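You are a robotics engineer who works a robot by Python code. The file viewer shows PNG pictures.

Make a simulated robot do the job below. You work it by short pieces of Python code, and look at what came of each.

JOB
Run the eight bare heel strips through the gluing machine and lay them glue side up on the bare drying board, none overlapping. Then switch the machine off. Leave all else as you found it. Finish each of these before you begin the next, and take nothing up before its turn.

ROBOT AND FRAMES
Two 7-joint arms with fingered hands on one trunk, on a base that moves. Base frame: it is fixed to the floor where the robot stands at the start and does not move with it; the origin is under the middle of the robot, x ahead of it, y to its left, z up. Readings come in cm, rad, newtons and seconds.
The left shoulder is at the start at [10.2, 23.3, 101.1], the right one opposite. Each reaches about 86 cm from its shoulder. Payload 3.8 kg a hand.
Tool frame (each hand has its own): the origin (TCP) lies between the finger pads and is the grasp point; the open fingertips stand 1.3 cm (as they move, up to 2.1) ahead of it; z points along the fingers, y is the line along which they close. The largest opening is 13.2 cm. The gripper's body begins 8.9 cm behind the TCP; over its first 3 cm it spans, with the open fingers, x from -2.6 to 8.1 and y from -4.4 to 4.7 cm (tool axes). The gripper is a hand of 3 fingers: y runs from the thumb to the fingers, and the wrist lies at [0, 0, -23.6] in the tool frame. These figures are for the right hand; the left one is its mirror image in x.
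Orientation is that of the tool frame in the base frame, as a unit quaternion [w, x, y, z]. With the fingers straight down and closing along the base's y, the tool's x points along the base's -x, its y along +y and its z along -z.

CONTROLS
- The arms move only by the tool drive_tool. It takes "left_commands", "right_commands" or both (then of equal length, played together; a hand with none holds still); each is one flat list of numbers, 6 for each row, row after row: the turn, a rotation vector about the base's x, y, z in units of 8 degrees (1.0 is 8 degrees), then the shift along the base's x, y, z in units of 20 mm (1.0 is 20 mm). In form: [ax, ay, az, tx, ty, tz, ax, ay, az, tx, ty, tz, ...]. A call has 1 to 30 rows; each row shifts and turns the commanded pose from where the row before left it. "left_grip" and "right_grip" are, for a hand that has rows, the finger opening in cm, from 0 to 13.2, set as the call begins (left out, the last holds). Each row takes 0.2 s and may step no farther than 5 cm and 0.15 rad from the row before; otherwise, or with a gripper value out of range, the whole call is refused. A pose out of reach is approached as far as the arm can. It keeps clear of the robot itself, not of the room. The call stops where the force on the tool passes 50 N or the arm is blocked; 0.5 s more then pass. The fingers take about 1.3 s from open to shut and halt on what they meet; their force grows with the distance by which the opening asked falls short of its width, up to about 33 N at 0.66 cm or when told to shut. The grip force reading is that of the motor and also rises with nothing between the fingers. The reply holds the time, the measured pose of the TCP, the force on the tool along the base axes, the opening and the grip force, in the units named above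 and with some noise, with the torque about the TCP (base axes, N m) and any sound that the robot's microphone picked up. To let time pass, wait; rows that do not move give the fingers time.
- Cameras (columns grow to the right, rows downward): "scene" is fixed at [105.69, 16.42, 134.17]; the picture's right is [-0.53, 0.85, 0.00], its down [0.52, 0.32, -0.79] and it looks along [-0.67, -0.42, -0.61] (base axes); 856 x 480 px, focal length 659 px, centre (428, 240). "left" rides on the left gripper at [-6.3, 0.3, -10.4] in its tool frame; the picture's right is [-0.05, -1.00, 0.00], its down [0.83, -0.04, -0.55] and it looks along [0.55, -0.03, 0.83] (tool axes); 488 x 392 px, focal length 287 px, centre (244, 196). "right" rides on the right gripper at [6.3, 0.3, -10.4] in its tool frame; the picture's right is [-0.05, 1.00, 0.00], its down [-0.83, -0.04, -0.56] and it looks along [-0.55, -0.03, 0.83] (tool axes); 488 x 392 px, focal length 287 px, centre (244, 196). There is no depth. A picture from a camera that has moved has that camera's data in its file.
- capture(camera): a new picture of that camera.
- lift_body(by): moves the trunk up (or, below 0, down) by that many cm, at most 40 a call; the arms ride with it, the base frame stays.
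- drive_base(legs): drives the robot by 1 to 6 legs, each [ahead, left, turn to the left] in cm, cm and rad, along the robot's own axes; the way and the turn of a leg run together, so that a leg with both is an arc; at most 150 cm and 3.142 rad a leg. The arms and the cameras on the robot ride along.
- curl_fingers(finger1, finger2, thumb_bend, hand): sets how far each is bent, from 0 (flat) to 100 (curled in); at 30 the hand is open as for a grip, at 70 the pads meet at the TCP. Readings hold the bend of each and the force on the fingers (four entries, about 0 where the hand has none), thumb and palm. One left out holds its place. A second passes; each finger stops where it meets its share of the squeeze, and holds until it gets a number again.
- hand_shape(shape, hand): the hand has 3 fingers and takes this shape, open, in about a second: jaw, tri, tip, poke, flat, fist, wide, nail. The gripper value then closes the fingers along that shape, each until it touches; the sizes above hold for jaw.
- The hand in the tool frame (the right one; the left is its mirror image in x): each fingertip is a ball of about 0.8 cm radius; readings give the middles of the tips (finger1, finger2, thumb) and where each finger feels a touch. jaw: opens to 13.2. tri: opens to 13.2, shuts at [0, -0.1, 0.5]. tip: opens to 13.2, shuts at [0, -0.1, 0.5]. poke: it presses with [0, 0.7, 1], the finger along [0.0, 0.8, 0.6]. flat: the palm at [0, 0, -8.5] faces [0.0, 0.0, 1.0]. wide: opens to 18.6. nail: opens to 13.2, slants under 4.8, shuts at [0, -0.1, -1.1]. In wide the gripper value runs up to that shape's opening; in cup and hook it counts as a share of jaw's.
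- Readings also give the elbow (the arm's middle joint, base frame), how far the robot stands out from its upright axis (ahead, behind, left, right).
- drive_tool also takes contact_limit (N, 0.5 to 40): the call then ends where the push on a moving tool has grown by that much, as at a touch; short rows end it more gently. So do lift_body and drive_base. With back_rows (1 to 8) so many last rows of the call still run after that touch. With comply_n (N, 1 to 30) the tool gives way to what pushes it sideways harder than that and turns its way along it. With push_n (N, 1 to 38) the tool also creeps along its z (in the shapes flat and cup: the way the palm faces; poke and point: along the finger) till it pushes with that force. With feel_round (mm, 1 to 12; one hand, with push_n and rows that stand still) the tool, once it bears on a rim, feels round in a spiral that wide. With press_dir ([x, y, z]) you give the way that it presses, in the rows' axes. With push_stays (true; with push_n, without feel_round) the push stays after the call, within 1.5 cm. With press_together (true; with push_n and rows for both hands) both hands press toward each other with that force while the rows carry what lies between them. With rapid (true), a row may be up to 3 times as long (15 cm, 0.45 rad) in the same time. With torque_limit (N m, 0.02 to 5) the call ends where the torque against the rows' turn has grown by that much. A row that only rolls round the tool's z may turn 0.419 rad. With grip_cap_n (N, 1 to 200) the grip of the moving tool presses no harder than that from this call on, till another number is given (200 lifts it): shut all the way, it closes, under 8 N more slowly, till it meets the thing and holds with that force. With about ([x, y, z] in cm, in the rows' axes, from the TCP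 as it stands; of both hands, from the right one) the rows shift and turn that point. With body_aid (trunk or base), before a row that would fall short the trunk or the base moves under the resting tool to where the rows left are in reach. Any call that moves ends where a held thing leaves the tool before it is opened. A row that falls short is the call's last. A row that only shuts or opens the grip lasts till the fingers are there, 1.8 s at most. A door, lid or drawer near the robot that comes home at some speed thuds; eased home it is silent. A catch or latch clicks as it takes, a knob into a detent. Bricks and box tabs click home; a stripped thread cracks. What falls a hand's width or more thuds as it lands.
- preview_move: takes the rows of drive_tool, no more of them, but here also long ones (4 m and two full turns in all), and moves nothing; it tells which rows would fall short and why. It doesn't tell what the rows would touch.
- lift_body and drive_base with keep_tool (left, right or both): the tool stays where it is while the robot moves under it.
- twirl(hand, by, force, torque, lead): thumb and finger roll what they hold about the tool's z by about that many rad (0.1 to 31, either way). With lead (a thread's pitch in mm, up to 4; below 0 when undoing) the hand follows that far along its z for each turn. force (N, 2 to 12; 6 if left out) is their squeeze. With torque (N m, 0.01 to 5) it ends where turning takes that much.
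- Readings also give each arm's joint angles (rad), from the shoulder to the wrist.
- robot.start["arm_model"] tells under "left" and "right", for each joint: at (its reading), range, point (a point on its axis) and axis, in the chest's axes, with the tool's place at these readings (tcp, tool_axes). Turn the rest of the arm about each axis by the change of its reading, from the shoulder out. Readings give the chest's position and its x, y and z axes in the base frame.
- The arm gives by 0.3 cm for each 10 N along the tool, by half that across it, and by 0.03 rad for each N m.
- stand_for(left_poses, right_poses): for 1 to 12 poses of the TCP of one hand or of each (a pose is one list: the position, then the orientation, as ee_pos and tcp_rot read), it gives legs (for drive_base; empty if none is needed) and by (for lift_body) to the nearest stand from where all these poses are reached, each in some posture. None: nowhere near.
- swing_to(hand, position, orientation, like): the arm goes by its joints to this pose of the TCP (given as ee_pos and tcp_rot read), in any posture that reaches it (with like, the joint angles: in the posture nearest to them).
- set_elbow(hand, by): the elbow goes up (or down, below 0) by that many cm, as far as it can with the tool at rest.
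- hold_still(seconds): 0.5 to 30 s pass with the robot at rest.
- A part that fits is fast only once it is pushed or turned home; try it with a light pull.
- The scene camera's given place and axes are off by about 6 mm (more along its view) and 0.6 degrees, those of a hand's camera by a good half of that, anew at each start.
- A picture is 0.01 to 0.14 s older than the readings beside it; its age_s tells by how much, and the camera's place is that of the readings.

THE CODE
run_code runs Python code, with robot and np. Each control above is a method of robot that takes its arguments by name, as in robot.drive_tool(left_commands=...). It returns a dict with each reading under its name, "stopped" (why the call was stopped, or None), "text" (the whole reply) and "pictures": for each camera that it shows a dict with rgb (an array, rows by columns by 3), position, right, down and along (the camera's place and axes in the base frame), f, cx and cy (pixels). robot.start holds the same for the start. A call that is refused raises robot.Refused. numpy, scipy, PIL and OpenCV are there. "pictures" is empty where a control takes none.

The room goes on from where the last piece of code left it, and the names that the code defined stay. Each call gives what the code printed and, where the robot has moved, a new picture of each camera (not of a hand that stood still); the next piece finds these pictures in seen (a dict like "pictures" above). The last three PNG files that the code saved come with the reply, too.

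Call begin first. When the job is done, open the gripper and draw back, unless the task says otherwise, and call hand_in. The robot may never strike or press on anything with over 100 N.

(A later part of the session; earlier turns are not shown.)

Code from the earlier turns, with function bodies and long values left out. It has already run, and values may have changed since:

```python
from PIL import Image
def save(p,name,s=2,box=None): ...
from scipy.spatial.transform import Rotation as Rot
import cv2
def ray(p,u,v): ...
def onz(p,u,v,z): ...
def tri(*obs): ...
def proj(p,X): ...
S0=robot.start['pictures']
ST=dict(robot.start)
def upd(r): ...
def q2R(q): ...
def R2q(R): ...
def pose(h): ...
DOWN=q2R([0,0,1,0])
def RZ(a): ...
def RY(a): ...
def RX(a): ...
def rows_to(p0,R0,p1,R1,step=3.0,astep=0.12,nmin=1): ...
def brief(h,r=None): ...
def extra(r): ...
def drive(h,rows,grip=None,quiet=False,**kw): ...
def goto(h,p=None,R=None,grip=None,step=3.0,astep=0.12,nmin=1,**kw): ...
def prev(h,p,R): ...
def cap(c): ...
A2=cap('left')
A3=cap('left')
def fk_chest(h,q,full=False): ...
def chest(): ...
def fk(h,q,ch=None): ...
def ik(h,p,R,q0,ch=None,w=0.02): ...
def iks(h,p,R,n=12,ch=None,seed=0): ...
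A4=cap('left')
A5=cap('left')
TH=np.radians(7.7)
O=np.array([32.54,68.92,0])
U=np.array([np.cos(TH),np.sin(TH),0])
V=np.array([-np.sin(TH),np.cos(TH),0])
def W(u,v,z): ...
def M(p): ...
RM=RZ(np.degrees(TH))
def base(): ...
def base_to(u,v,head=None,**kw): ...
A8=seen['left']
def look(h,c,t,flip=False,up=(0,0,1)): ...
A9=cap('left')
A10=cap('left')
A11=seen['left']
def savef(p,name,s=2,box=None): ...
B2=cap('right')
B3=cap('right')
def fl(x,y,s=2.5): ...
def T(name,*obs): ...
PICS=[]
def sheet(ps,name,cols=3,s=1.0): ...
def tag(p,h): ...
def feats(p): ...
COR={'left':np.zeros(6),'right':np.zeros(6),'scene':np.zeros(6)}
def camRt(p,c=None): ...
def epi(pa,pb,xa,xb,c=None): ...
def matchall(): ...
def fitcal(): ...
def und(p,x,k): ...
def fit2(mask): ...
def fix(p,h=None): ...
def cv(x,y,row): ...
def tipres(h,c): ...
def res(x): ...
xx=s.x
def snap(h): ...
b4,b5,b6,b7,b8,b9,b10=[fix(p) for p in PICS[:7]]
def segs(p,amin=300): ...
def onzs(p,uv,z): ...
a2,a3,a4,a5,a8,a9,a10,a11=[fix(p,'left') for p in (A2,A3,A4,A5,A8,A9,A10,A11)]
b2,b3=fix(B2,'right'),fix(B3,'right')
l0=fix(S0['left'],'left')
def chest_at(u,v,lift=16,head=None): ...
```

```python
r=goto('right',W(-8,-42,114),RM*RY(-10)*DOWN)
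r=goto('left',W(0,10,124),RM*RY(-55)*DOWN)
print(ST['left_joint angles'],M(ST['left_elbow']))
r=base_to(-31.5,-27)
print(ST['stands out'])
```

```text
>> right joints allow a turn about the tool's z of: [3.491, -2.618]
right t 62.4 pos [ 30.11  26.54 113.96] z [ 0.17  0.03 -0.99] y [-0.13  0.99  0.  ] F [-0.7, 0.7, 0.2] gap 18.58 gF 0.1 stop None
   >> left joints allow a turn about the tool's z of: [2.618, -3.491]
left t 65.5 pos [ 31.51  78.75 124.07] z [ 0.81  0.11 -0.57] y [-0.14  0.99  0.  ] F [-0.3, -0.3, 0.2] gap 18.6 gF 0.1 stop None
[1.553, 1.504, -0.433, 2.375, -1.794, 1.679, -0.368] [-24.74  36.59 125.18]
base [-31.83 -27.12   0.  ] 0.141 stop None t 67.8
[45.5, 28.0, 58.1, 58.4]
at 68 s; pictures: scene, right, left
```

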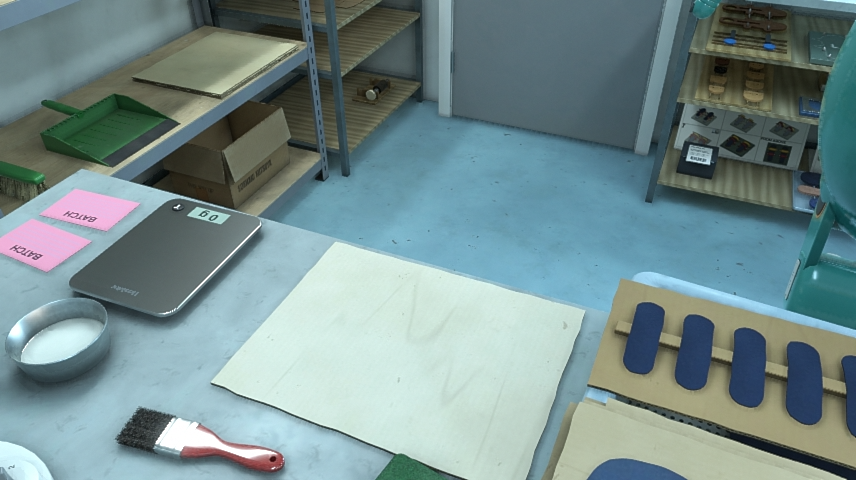

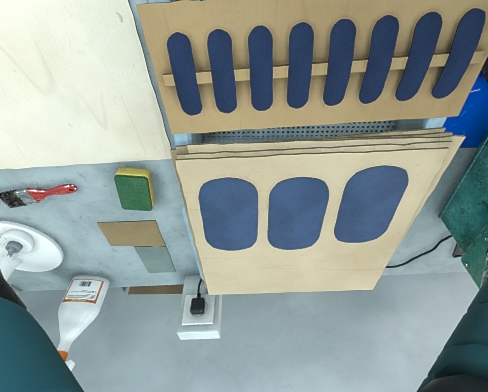

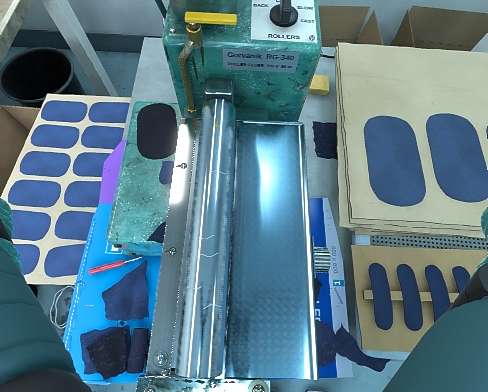

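```python
A12=fix(seen['left'],'left')
r=upd(robot.hand_shape(shape='jaw',hand='left'))
RS=RM*RY(-45)*DOWN
def gm(h,u=None,v=None,z=None,R=None,**kw):
    m=M(pose(h)[0]); 
    return goto(h,W(m[0] if u is None else u,m[1] if v is None else v,m[2] if z is None else z),R,**kw)
def brief(h,r=None):
    p,R=pose(h);Ri=RM.inv()
    print(h,'t',ST['clock'],'M',M(p),'z',Ri.apply(R.apply([0,0,1])),'y',Ri.apply(R.apply([0,1,0])),'F',Ri.apply(ST[h+'_ft_force']).round(1),'gap',ST[h+'_finger_gap'],'gF',ST[h+'_grip_force'],'elb',M(ST[h+'_elbow']).round(0),'stop',ST.get('stopped'))
def extra(r):
    t=r['text'].split('\n')
    ks=('clock','left_','right_','trunk travel','robot x','stands out','chest','left joints allow','right joints allow')
    e=[l for l in t if l.strip() and not l.startswith(ks)]
    if e: print('   >>',' | '.join(e))
r=gm('left',28,-8,122,RS,grip=6)
A13=snap('left')
r=gm('left',38,-8,119,RS,grip=6)
A14=snap('left'); save(A13,'a.png',2.5); save(A14,'b.png',2.5)
```

```text
left t 70.4 M [ 28.11  -8.2  122.19] z [ 0.71 -0.   -0.71] y [ 0.  1. -0.] F [-0.2  0.2  0. ] gap 5.56 gF 0.0 elb [ -1.  15. 124.] stop None
left t 71.7 M [ 38.01  -7.91 119.11] z [ 0.71 -0.   -0.71] y [ 0.  1. -0.] F [-0.3  0.8  0. ] gap 5.94 gF 0.1 elb [  2.  11. 122.] stop None
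at 72 s; pictures: scene, left, a.png, b.png
```

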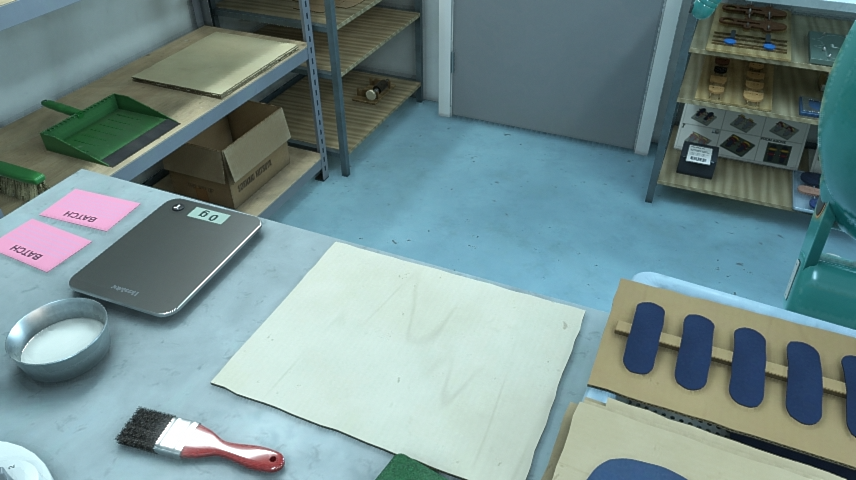

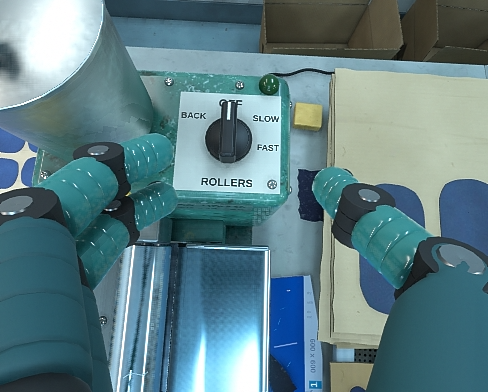

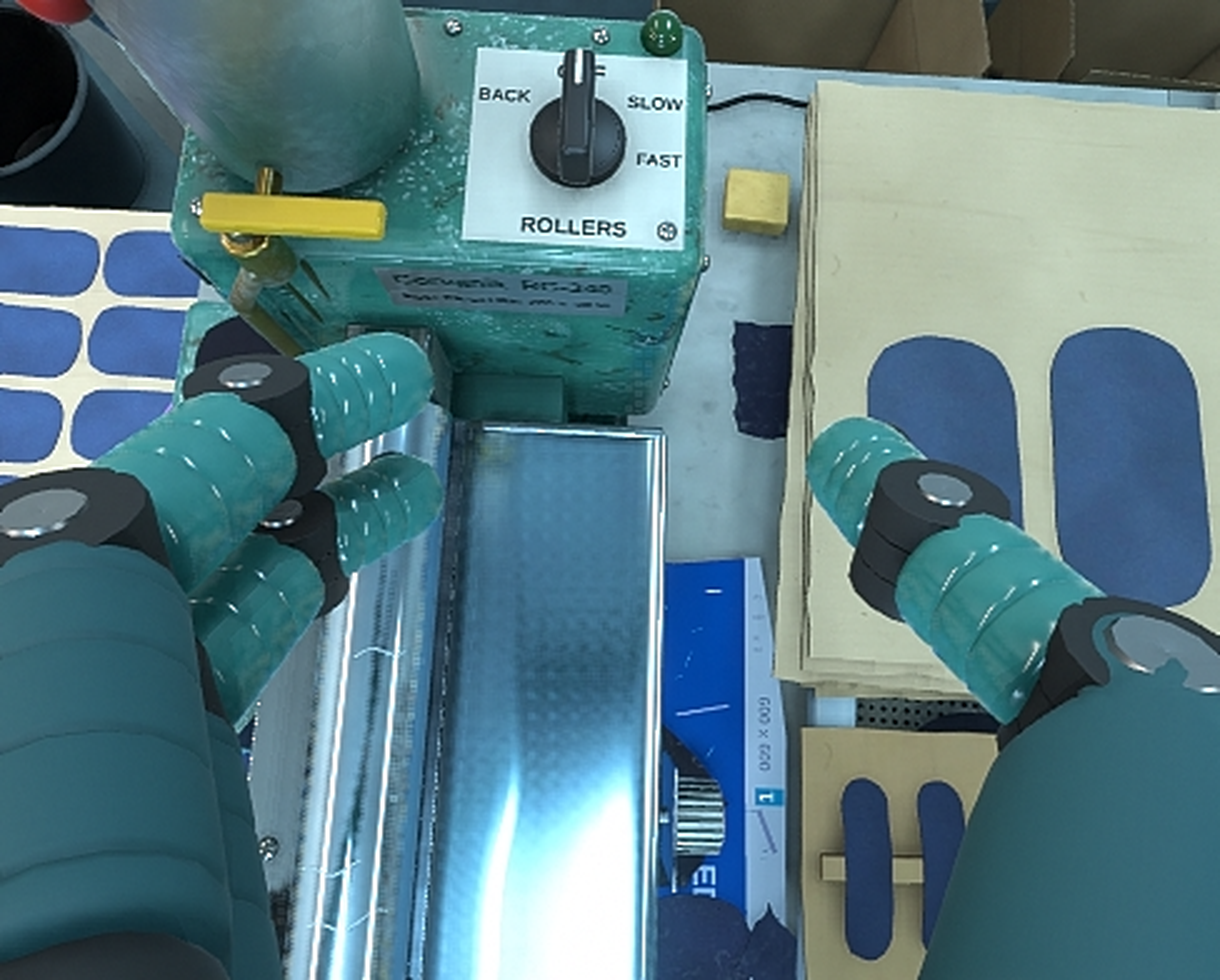

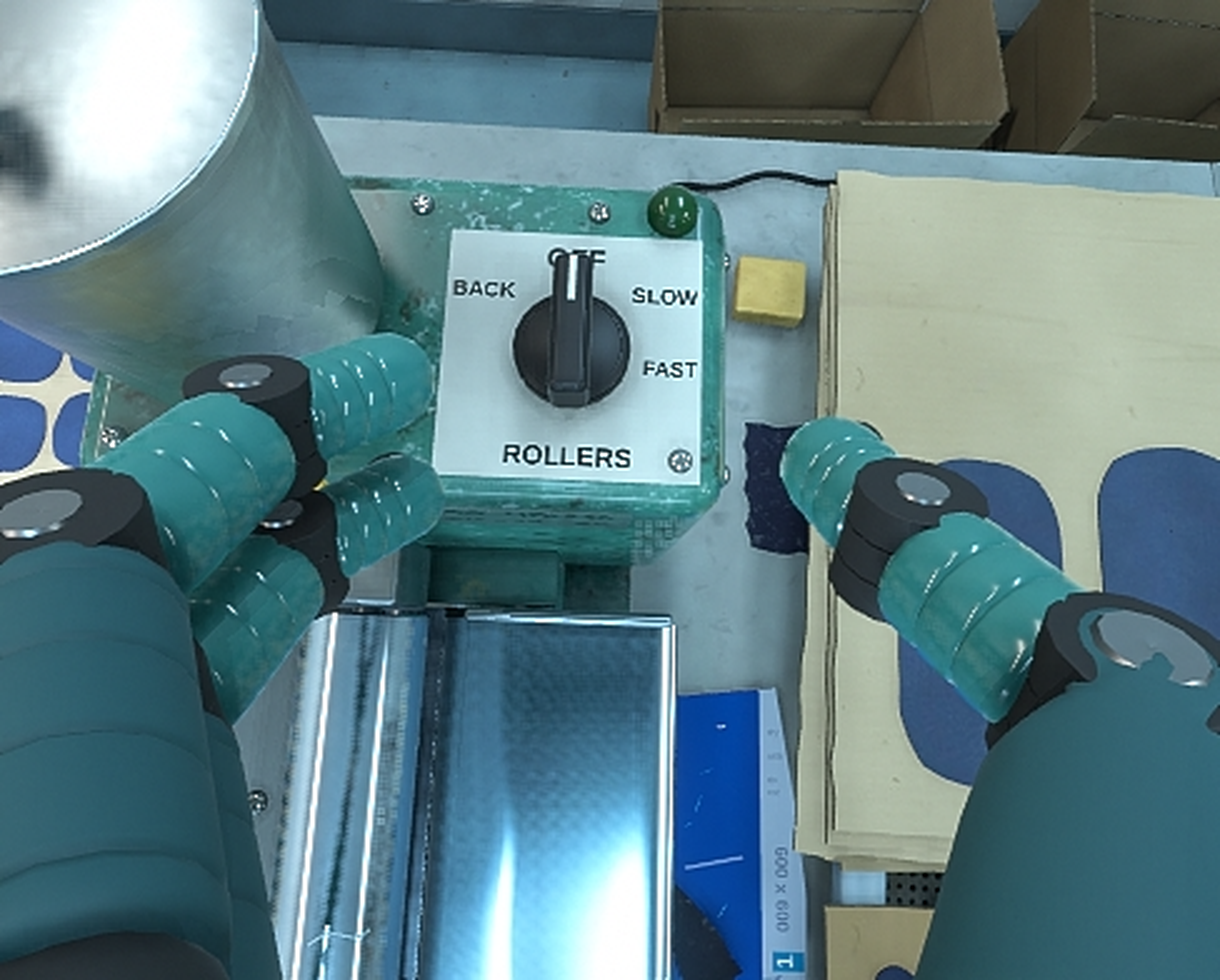

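```python
s=2.5
T('plate screw',(A13,667/s,231/s),(A14,680/s,460/s),(a3,245.5,92.5))
T('plate corner',(A13,476/s,47/s),(A14,452/s,229/s))
T('plate corner2',(A13,463/s,241/s),(A14,436/s,474/s),(a3,202.5,78))
T('nose top',(A13,580/s,50/s),(A14,572/s,254/s),(a3,251,58),(b2,*fl(1022,135)))
T('tail top',(A13,575/s,150/s),(A14,568/s,388/s),(a3,231.5,65),(b2,*fl(982,135)))
T('disc',(A13,578/s,141/s),(A14,571/s,348/s),(a3,241.3,75.5),(b2,*fl(994,170)))
for bu,bv in [(-31.8,-27),(-29,-30),(-28,-33)]:
    for tilt in (25,30,35):
        o=[]
        for a in (0,-52):
            s_=iks('left',W(43.6,-7,110.9),RM*RZ(a)*RY(-tilt)*DOWN,3,chest_at(bu,bv,16))
            o.append((round(float(s_[0][0]),2),round(float(s_[0][1][3]),2)) if s_ else None)
        print(bu,bv,tilt,o)
savef(b2,'a.png',10,(60,310,130,350))
```

```text
plate screw [ 40.81 -10.31 108.3 ] [0.03, 0.05, 0.04]
plate corner [ 48.45  -2.31 108.46] [0.01, 0.01]
plate corner2 [ 39.93  -2.49 108.33] [0.06, 0.04, 0.03]
nose top [ 46.37  -6.73 110.97] [0.08, 0.17, 0.22, 0.2]
tail top [ 42.01  -6.63 111.03] [0.11, 0.07, 0.12, 0.17]
disc [ 44.09  -6.7  108.98] [0.07, 0.12, 0.28, 0.23]
-31.8 -27 25 [(0.16, 0.2), None]
-31.8 -27 30 [(0.66, 0.7), None]
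-31.8 -27 35 [(0.84, 0.9), None]
-29 -30 25 [(0.66, 0.79), None]
-29 -30 30 [(0.65, 0.98), (0.16, 0.2)]
-29 -30 35 [(0.75, 1.13), (0.47, 0.51)]
-28 -33 25 [(0.64, 0.89), None]
-28 -33 30 [(0.73, 1.05), (0.31, 0.35)]
-28 -33 35 [(0.81, 1.19), (0.54, 0.58)]
at 72 s; pictures: a.png
```

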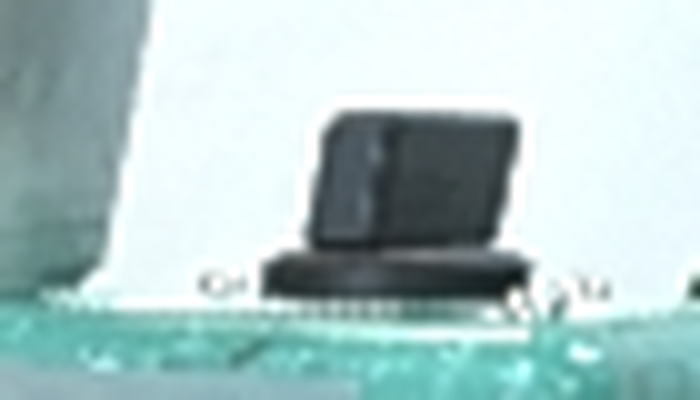

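```python
r=gm('left',36,-6,120,RS,grip=4)
r=base_to(-27,-30)
RS=RM*RY(-30)*DOWN
r=gm('left',42.3,-6.7,115,RS,grip=3.2)
A15=snap('left'); save(A15,'a.png',2.5)
print(ST['left_joint angles'],ST['left_fingertips'])
for a in (-30,-45,-52): prev('left',W(43.7,-6.7,110.8),RM*RZ(a)*RY(-30)*DOWN)
```

```text
left t 72.4 M [ 35.89  -6.13 120.  ] z [ 0.71 -0.   -0.7 ] y [ 0.  1. -0.] F [ 0.3 -0.2 -0.3] gap 4.39 gF 0.0 elb [  1.  13. 122.] stop None
base [-26.99 -29.8    0.  ] 0.144 stop None t 74.0
left t 75.0 M [ 42.3   -6.84 114.92] z [ 0.5  -0.   -0.87] y [ 0.  1. -0.] F [ 0.5 -0.1  0. ] gap 3.09 gF 0.1 elb [  7.   7. 123.] stop None
[1.768, 0.867, -0.85, 1.117, -1.96, 1.588, -1.019] [[-1.25, 2.38, 0.46], [1.2, 2.39, 0.54], [0.02, -2.51, 0.46]]
every row is in reach
left fingertips at the last pose, as now bent (base frame): [[78.7, 70.0, 111.0], [76.8, 70.8, 109.8], [75.9, 65.9, 110.4]]
every row is in reach
left fingertips at the last pose, as now bent (base frame): [[79.1, 69.4, 110.9], [77.5, 70.6, 109.7], [75.3, 66.1, 110.4]]
every row is in reach
left fingertips at the last pose, as now bent (base frame): [[79.2, 69.1, 110.9], [77.7, 70.6, 109.7], [75.0, 66.4, 110.4]]
at 75 s; pictures: scene, right, left, a.png
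```

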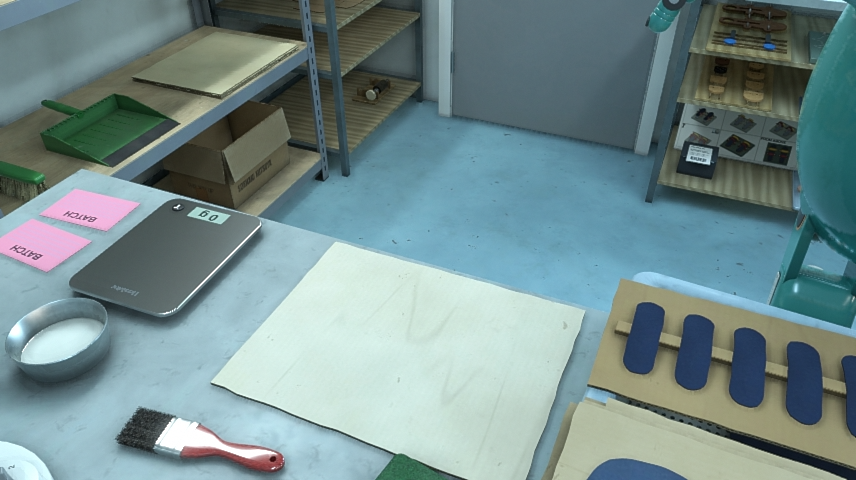

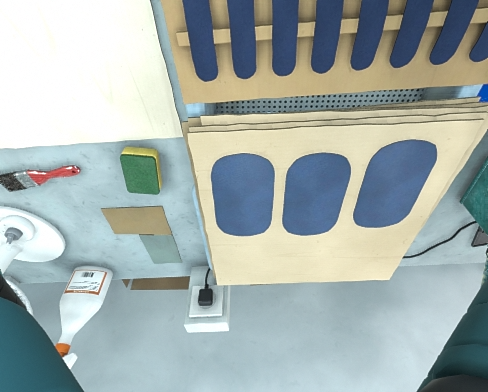

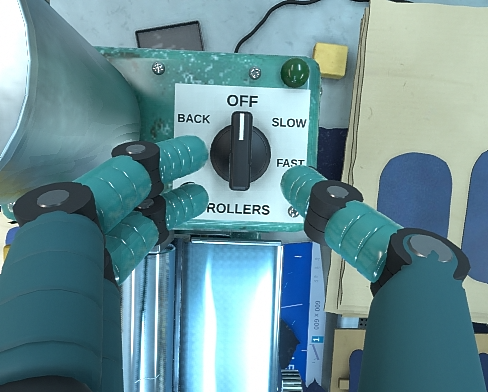

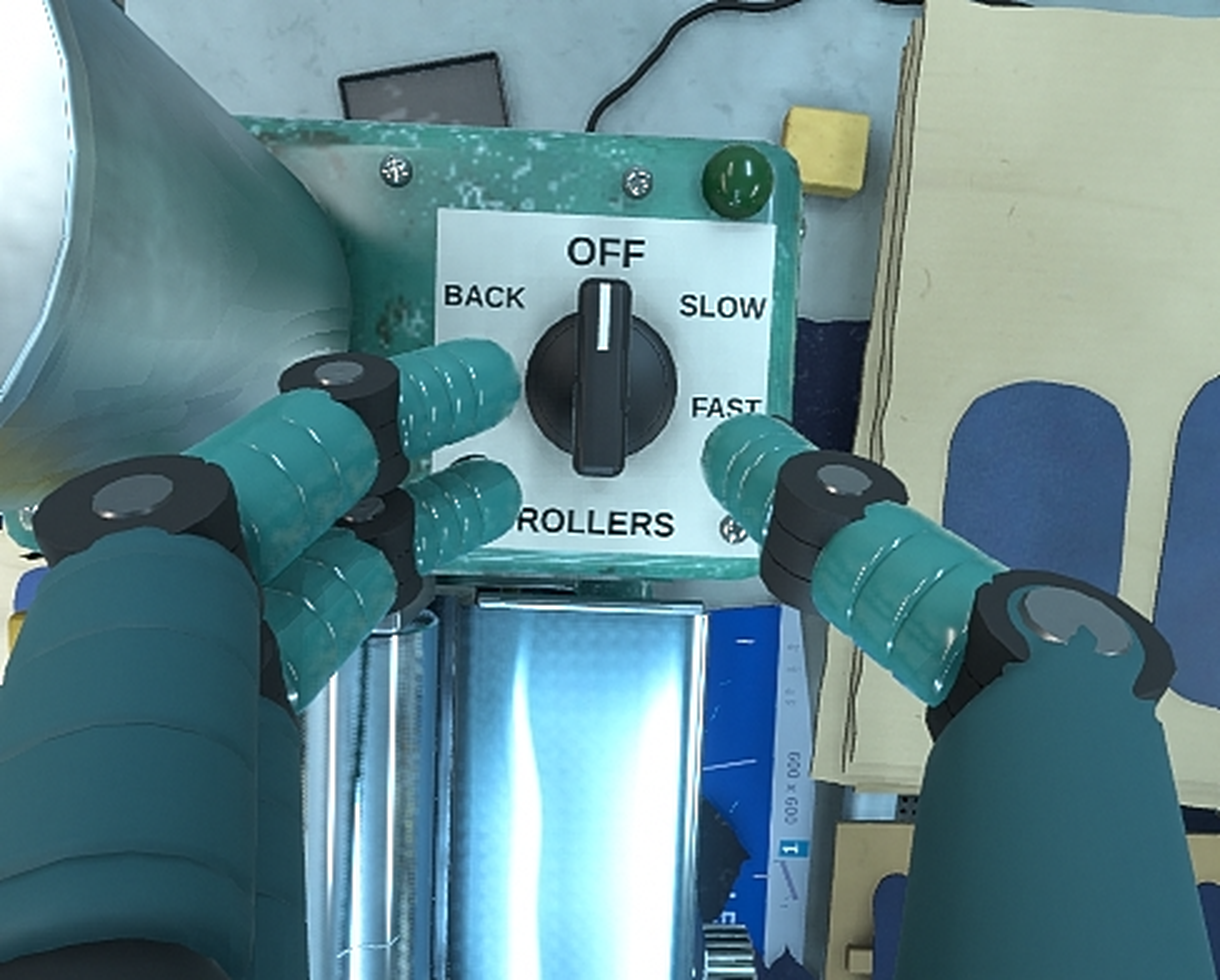

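```python
def intool(p,h,u,v,xp):
    P,R=pose(h);o,d=ray(p,u,v);o=R.inv().apply(o-P);d=R.inv().apply(d)
    return o+d*(xp-o[0])/d[0]
for n,(a,b),xp in [('dip',(338,374),-2.1),('pip',(132,496),-2.3),('pip outer',(34,520),-2.2),('tdip',(843,481),-0.9),('tpip',(1068,620),-1.1),('tpip outer',(1174,670),-1.0)]:
    print(n,intool(A15,'left',a/2.5,b/2.5,xp))
for z in (108.3,):
    print('tank base',[M(onz(p,a/2.5,b/2.5,z)) for p,a,b in [(A15,350,290),(A14,385,290),(A13,419,100),(A13,320,190)]])
T('rim right',(b3,*fl(662,46)))if False else None
for a,b in [(541,50),(662,46),(548,180),(656,180)]:
    o,d=ray(b3,*fl(a,b));t=(43.8-M(o)[0])/(d@U);print(M(o+d*t))
```

```text
dip [-2.1   3.45 -1.8 ]
pip [-2.3   4.23 -4.97]
pip outer [-2.2   4.94 -5.26]
tdip [-0.9  -3.33 -1.87]
tpip [-1.1  -4.9  -4.72]
tpip outer [-1.   -5.71 -5.27]
tank base [array([ 46.1 ,  -0.31, 108.3 ]), array([ 46.17,  -0.26, 108.3 ]), array([ 45.96,  -0.19, 108.3 ]), array([ 41.69,   3.23, 108.3 ])]
[ 43.8    8.43 118.51]
[ 43.8   -0.83 118.58]
[ 43.8    8.26 109.36]
[ 43.8   -0.55 109.3 ]
at 75 s; pictures: none, as the robot has not moved
```

```python
def RK(a,tilt=24,hd=None):
    hd=0.3*a if hd is None else hd
    return RM*RZ(hd)*RY(-tilt)*RZ(a-hd)*DOWN
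KN=np.array([43.9,-6.7])
for a in (0,-25,-52):
    q,e=ik('left',W(43.7,-6.7,110.7),RK(a),np.array(ST['left_joint angles']));print(a,q,round(e,2))
r=gm('left',43.5,-6.68,113.5,RK(0),grip=3.0)
r=gm('left',43.6,-6.68,110.75,RK(0),step=0.5,contact_limit=4)
A16=snap('left'); save(A16,'a.png',2.5)
```

```text
0 [ 1.77  0.77 -0.88  0.91 -1.95  1.58 -1.12] 0.0
-25 [ 1.76  0.79 -0.88  0.9  -1.89  1.55 -1.57] 0.0
-52 [ 1.77  0.81 -0.9   0.88 -1.81  1.52 -2.06] 0.0
left t 75.7 M [ 43.43  -6.53 113.56] z [ 0.41 -0.   -0.91] y [ 0.  1. -0.] F [-0.3 -0.4  0.6] gap 3.0 gF 0.0 elb [  8.   3. 123.] stop None
left t 77.3 M [ 43.64  -6.65 110.45] z [ 0.41  0.01 -0.91] y [-0.    1.    0.01] F [-0.6  0.1 -0.6] gap 3.0 gF 0.2 elb [  8.   4. 121.] stop None
at 77 s; pictures: scene, left, a.png
```

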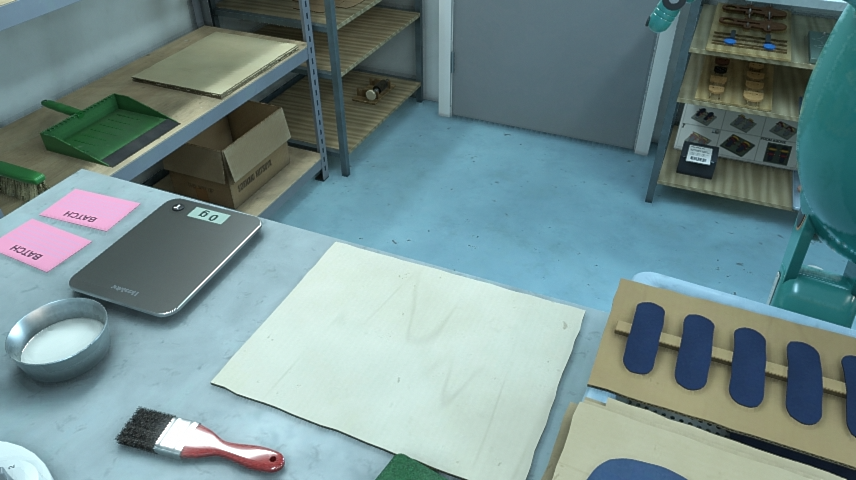

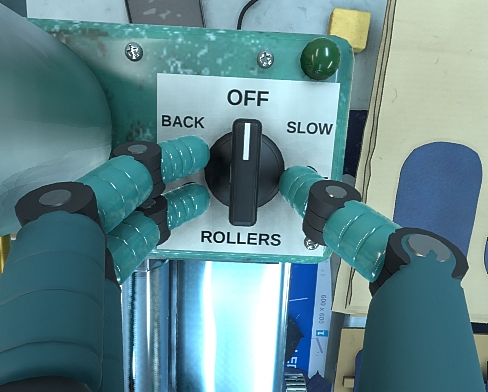

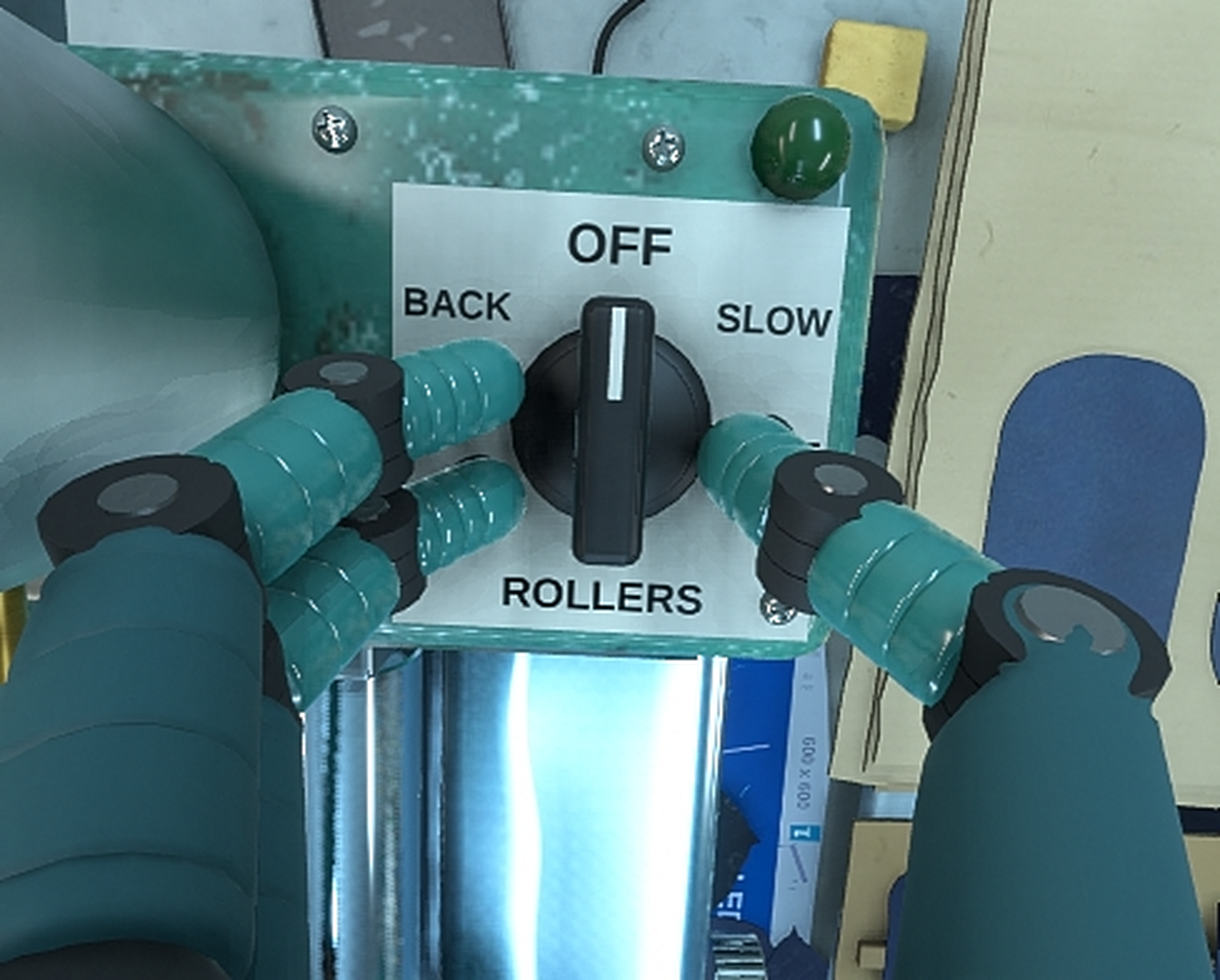

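```python
def shift(h,du=0,dv=0,dz=0,n=1,grip=None,pad=0,**kw):
    d=(U*du+V*dv+np.array([0,0,dz]))/2/n
    return drive(h,[[0,0,0]+[float(x) for x in d]]*n+[[0]*6]*pad,grip,**kw)
def setgrip(h,g,n=1,**kw): return drive(h,[[0]*6]*n,g,**kw)
r=shift('left',dz=0.25)
r=setgrip('left',0,n=3,grip_cap_n=20)
print(ST['left_finger forces'],ST['left_fingertips'])
def turn_knob(a0,a1,n):
    rows=[]
    for a,b in zip(np.linspace(a0,a1,n+1)[:-1],np.linspace(a0,a1,n+1)[1:]):
        rv=(RK(b)*RK(a).inv()).as_rotvec()
        f=lambda t: -0.25*np.array([np.cos(np.radians(0.3*t)),np.sin(np.radians(0.3*t))])
        d=f(b)-f(a);d=U*d[0]+V*d[1]
        rows.append([float(x) for x in np.r_[np.degrees(rv)/8,d/2]])
    r=drive('left',rows);print('  moment',ST['left_moment'],ST['left_finger forces']);return r
r=turn_knob(0,-20,5)
A17=snap('left')
r=turn_knob(-20,-40,5)
A18=snap('left')
sheet([A17,A18],'a.png',2,1.6)
```

```text
left t 77.8 M [ 43.6   -6.7  110.75] z [ 0.41  0.01 -0.91] y [-0.    1.    0.01] F [ 0.1 -0.6  0.4] gap 3.0 gF 0.1 elb [  8.   4. 122.] stop None
left t 79.4 M [ 43.53  -6.61 110.97] z [ 0.41  0.01 -0.91] y [-0.    1.    0.01] F [-0.3  0.1  0.9] gap 0.97 gF 20.2 elb [  8.   4. 122.] stop None
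[8.1, 12.2, 0.1, 0.0, 17.1, 0.0] [[-1.17, 1.13, 0.54], [1.16, 1.3, 0.39], [0.07, -1.19, 0.36]]
left t 81.0 M [ 43.62  -6.61 110.88] z [ 0.4  -0.04 -0.91] y [0.32 0.94 0.1 ] F [0.7 1.8 0. ] gap 0.93 gF 19.6 elb [  8.   5. 122.] stop None
  moment [-0.03, 0.05, 0.05] [11.6, 7.4, 0.1, 0.1, 19.7, 0.1]
   >> heard: click
left t 82.3 M [ 43.62  -6.48 110.8 ] z [ 0.4  -0.08 -0.91] y [0.6  0.78 0.19] F [-0.7  2.2  0.8] gap 0.81 gF 20.0 elb [  8.   5. 122.] stop None
  moment [-0.16, 0.17, -0.04] [12.2, 8.2, 0.0, 0.0, 26.3, 0.0]
at 82 s; pictures: scene, left, a.png
```

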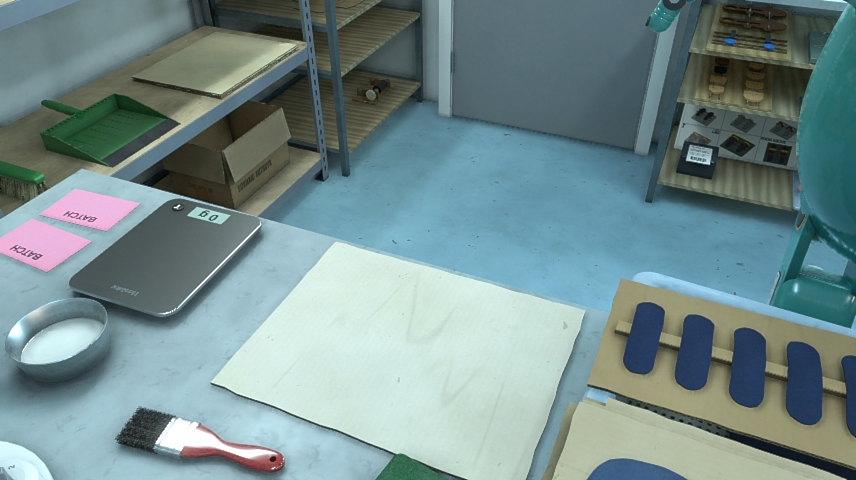

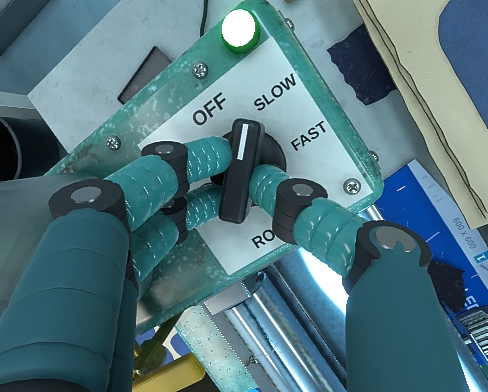

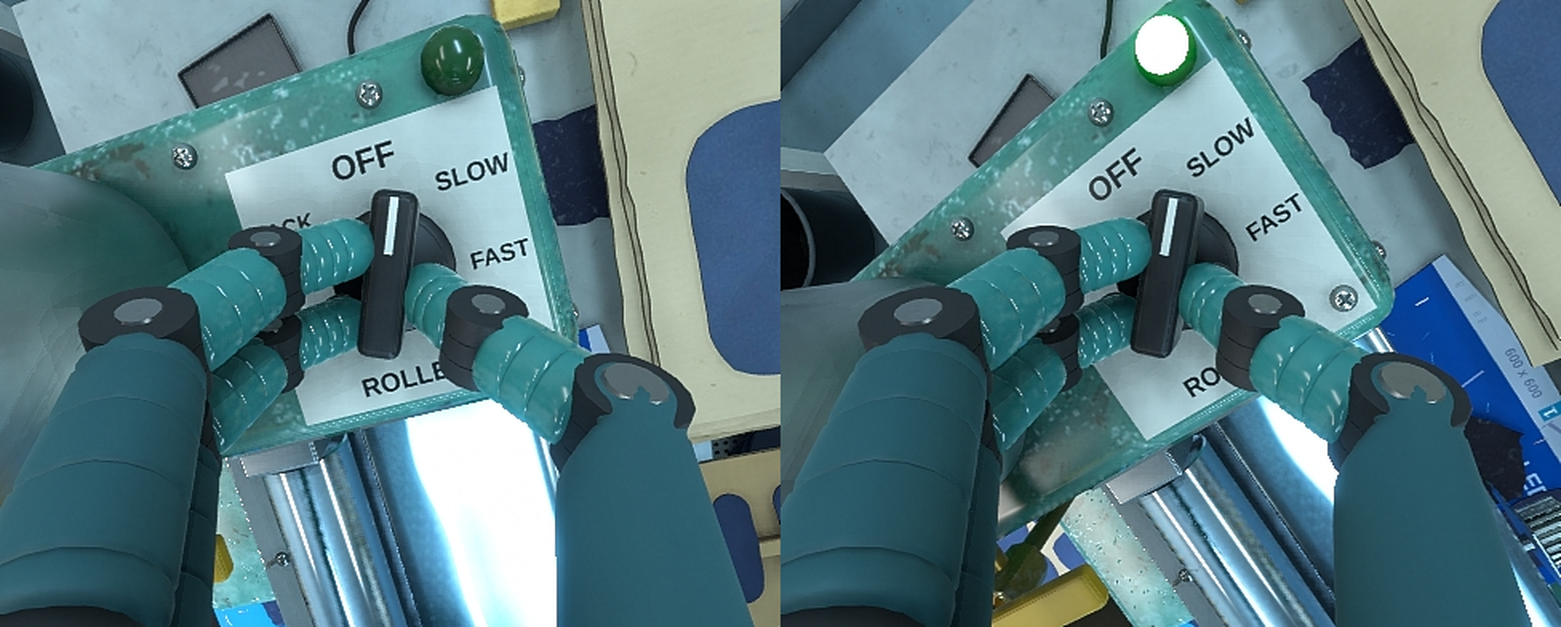

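```python
r=turn_knob(-40,-48,2)
r=setgrip('left',3.0,n=3)
r=shift('left',du=-1.5,dz=4.5,n=3)
r=gm('left',42.3,-6.9,115.5,RK(0))
A19=snap('left'); save(A19,'a.png',2.5)
r=upd(robot.hold_still(seconds=1)); extra(r)
```

```text
left t 85.2 M [ 43.66  -6.45 110.83] z [ 0.39 -0.1  -0.92] y [0.69 0.69 0.22] F [-0.7  3.1  0.8] gap 0.79 gF 19.5 elb [  8.   5. 122.] stop None
  moment [-0.25, 0.19, 0.06] [13.6, 8.1, 0.1, 0.0, 29.5, 0.0]
left t 86.9 M [ 43.63  -6.59 111.02] z [ 0.39 -0.09 -0.91] y [0.69 0.68 0.23] F [-1.2  0.1  0.2] gap 2.9 gF 0.0 elb [  8.   5. 122.] stop None
left t 88.0 M [ 42.16  -6.54 115.39] z [ 0.4  -0.09 -0.91] y [0.69 0.68 0.23] F [-0.7  0.6  0.7] gap 2.9 gF 0.0 elb [  8.   5. 125.] stop None
left t 89.8 M [ 42.34  -6.88 115.5 ] z [ 0.41 -0.01 -0.91] y [ 0.    1.   -0.01] F [ 0.  -0.5  0.3] gap 2.9 gF 0.0 elb [  8.   3. 124.] stop None
at 92 s; pictures: scene, left, a.png
```

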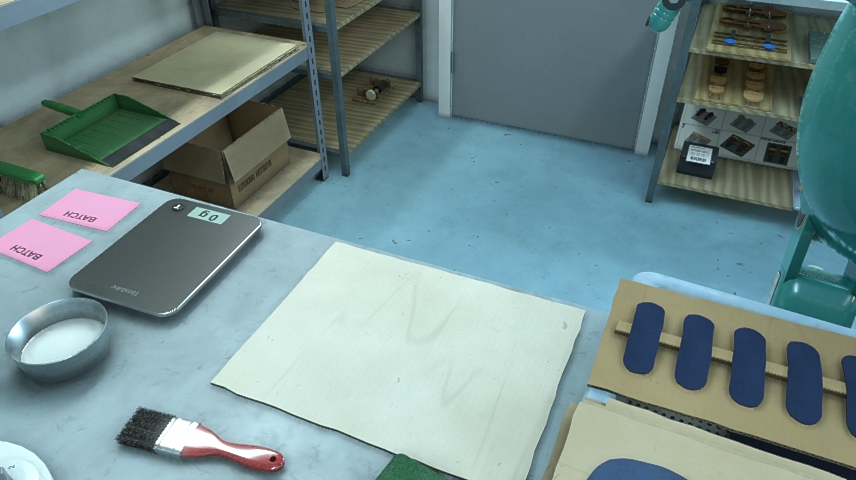

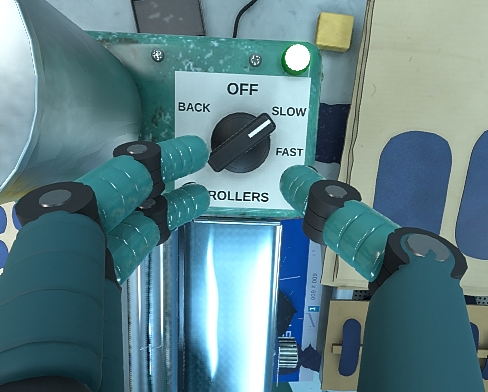

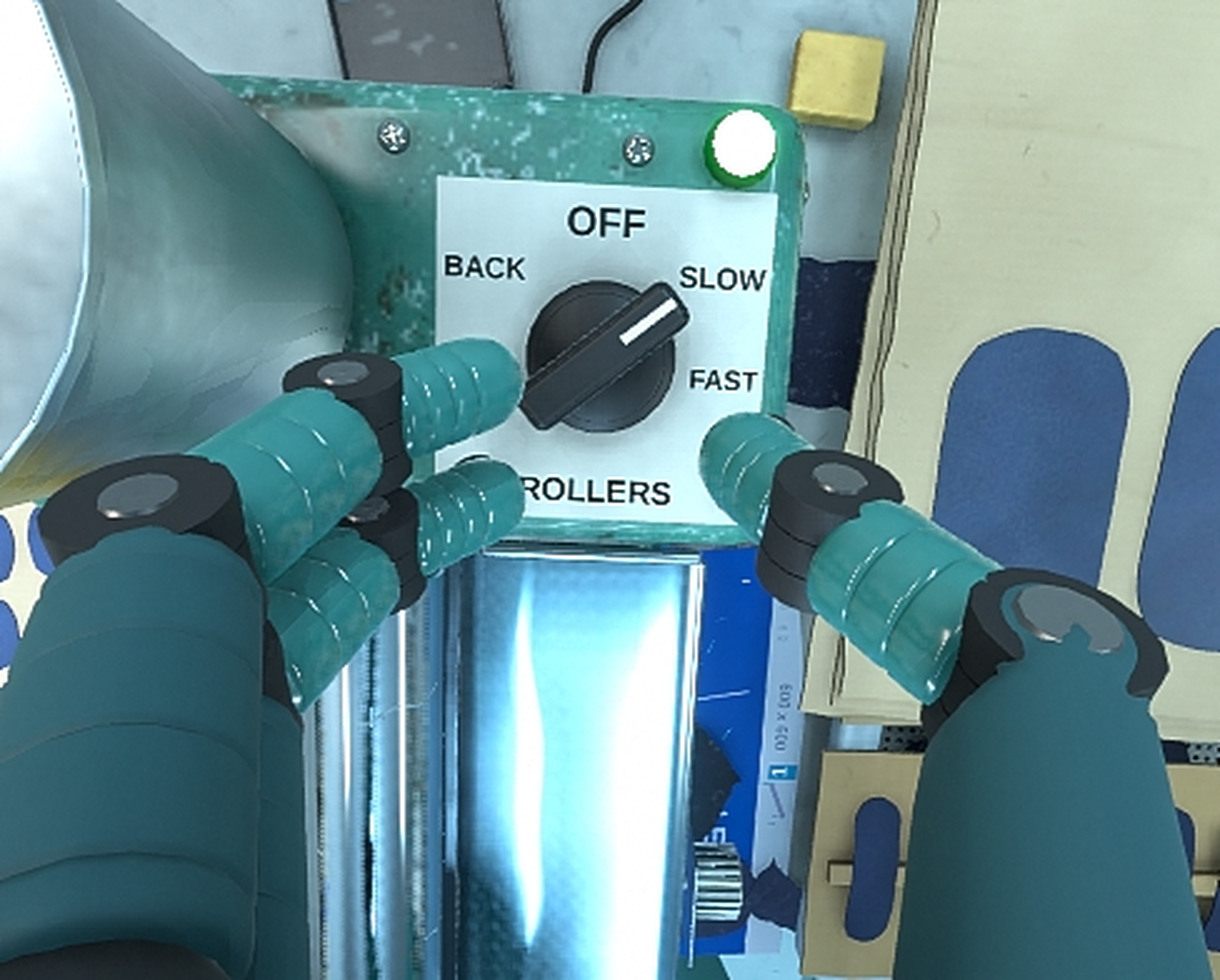

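```python
r=gm('left',30,-5,119,RM*RY(-30)*DOWN,grip=8)
r=base_to(-36,-22)
r=gm('left',12,3,110,RM*RY(-33)*DOWN,grip=10)
SER=[]
for i in range(12):
    rr=robot.capture(camera='left'); p=fix(rr['pictures']['left'],'left'); p['t']=rr.get('clock'); SER.append(p)
print(rr.keys(),[(p['t'],p['age_s']) for p in SER])
ims=[np.asarray(p['rgb'])[20:300,190:330] for p in SER]
Image.fromarray(np.vstack([np.hstack(ims[:6]),np.hstack(ims[6:])])).resize((1680,1120),Image.LANCZOS).save('a.png')
```

```text
left t 95.1 M [ 30.13  -5.09 118.98] z [ 0.5   0.   -0.87] y [0. 1. 0.] F [ 0.3 -0.2 -0.9] gap 7.97 gF 0.1 elb [  2.  14. 123.] stop None
base [-35.78 -22.04   0.  ] 0.135 stop None t 97.1
left t 98.6 M [ 11.76   3.19 109.95] z [ 0.55  0.   -0.84] y [-0.  1.  0.] F [0.5 0.2 0. ] gap 9.86 gF 0.1 elb [-14.  28. 120.] stop None
dict_keys(['stopped', 'text', 'taken', 'pictures']) [(None, 0.104), (None, 0.114), (None, 0.114), (None, 0.101), (None, 0.112), (None, 0.122), (None, 0.109), (None, 0.13), (None, 0.107), (None, 0.127), (None, 0.104), (None, 0.115)]
at 100 s; pictures: scene, right, left, a.png
```

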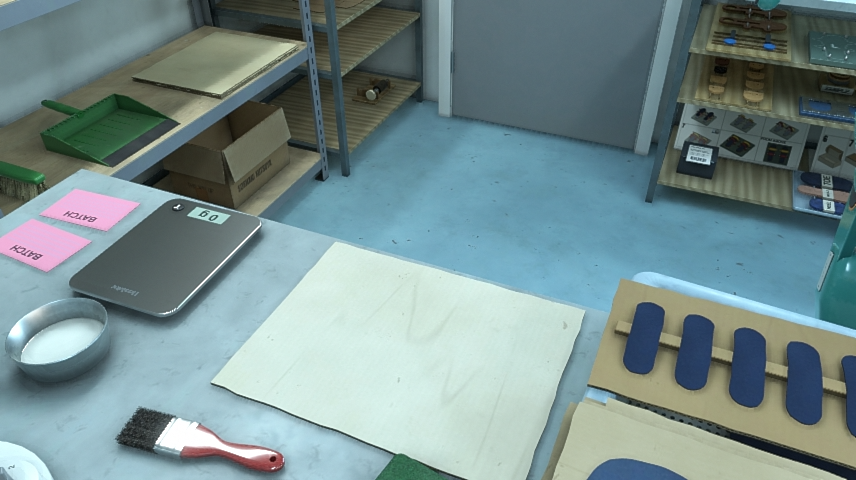

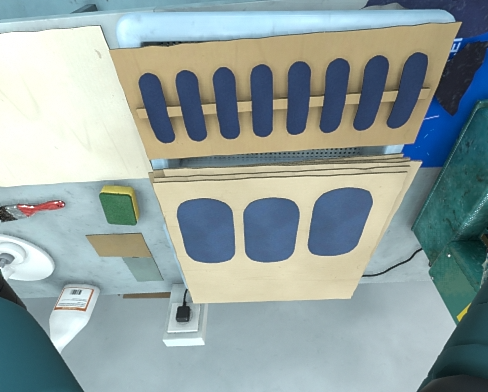

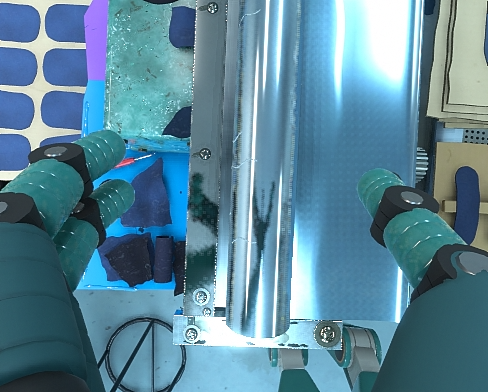

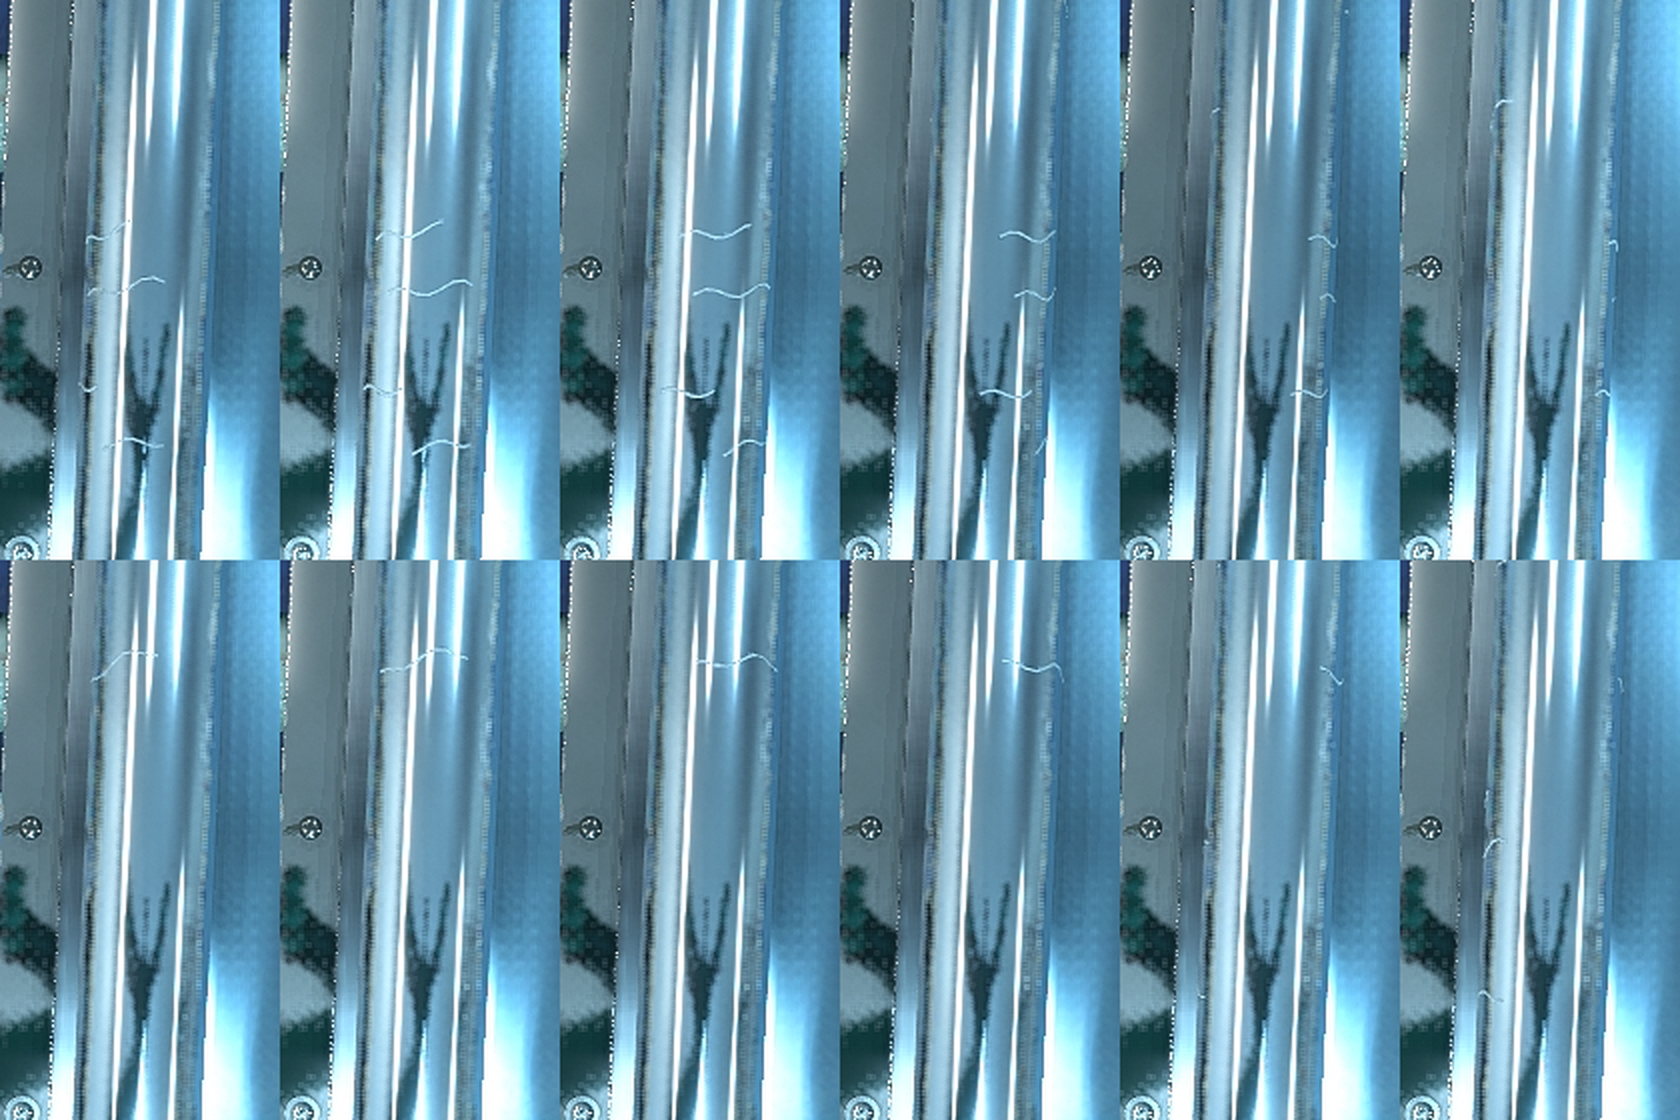

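```python
print(rr['taken'],rr['text'])
SER=[]
for i in range(30):
    rr=robot.capture(camera='left'); p=fix(rr['pictures']['left'],'left'); p['t']=rr['taken']; p['tx']=rr['text']; SER.append(p)
print([(p['t'],p['age_s']) for p in SER][:5],SER[0]['tx'],SER[-1]['tx'])
r=upd(robot.hold_still(seconds=0.5));print(ST['clock'])
G=np.array([np.asarray(p['rgb'])[120:260,225:305].astype(float).mean(2) for p in SER]);med=np.median(G,0)
D=np.clip(G-med,0,60)*4
Image.fromarray(np.vstack([np.hstack(D[i:i+10]) for i in (0,10,20)]).astype(np.uint8)).resize((1600,840)).save('a.png')
```

```text
taken
[('', 0.132), ('', 0.119), ('', 0.119), ('', 0.13), ('', 0.117)] taken taken
105.9
at 106 s; pictures: scene, a.png
```

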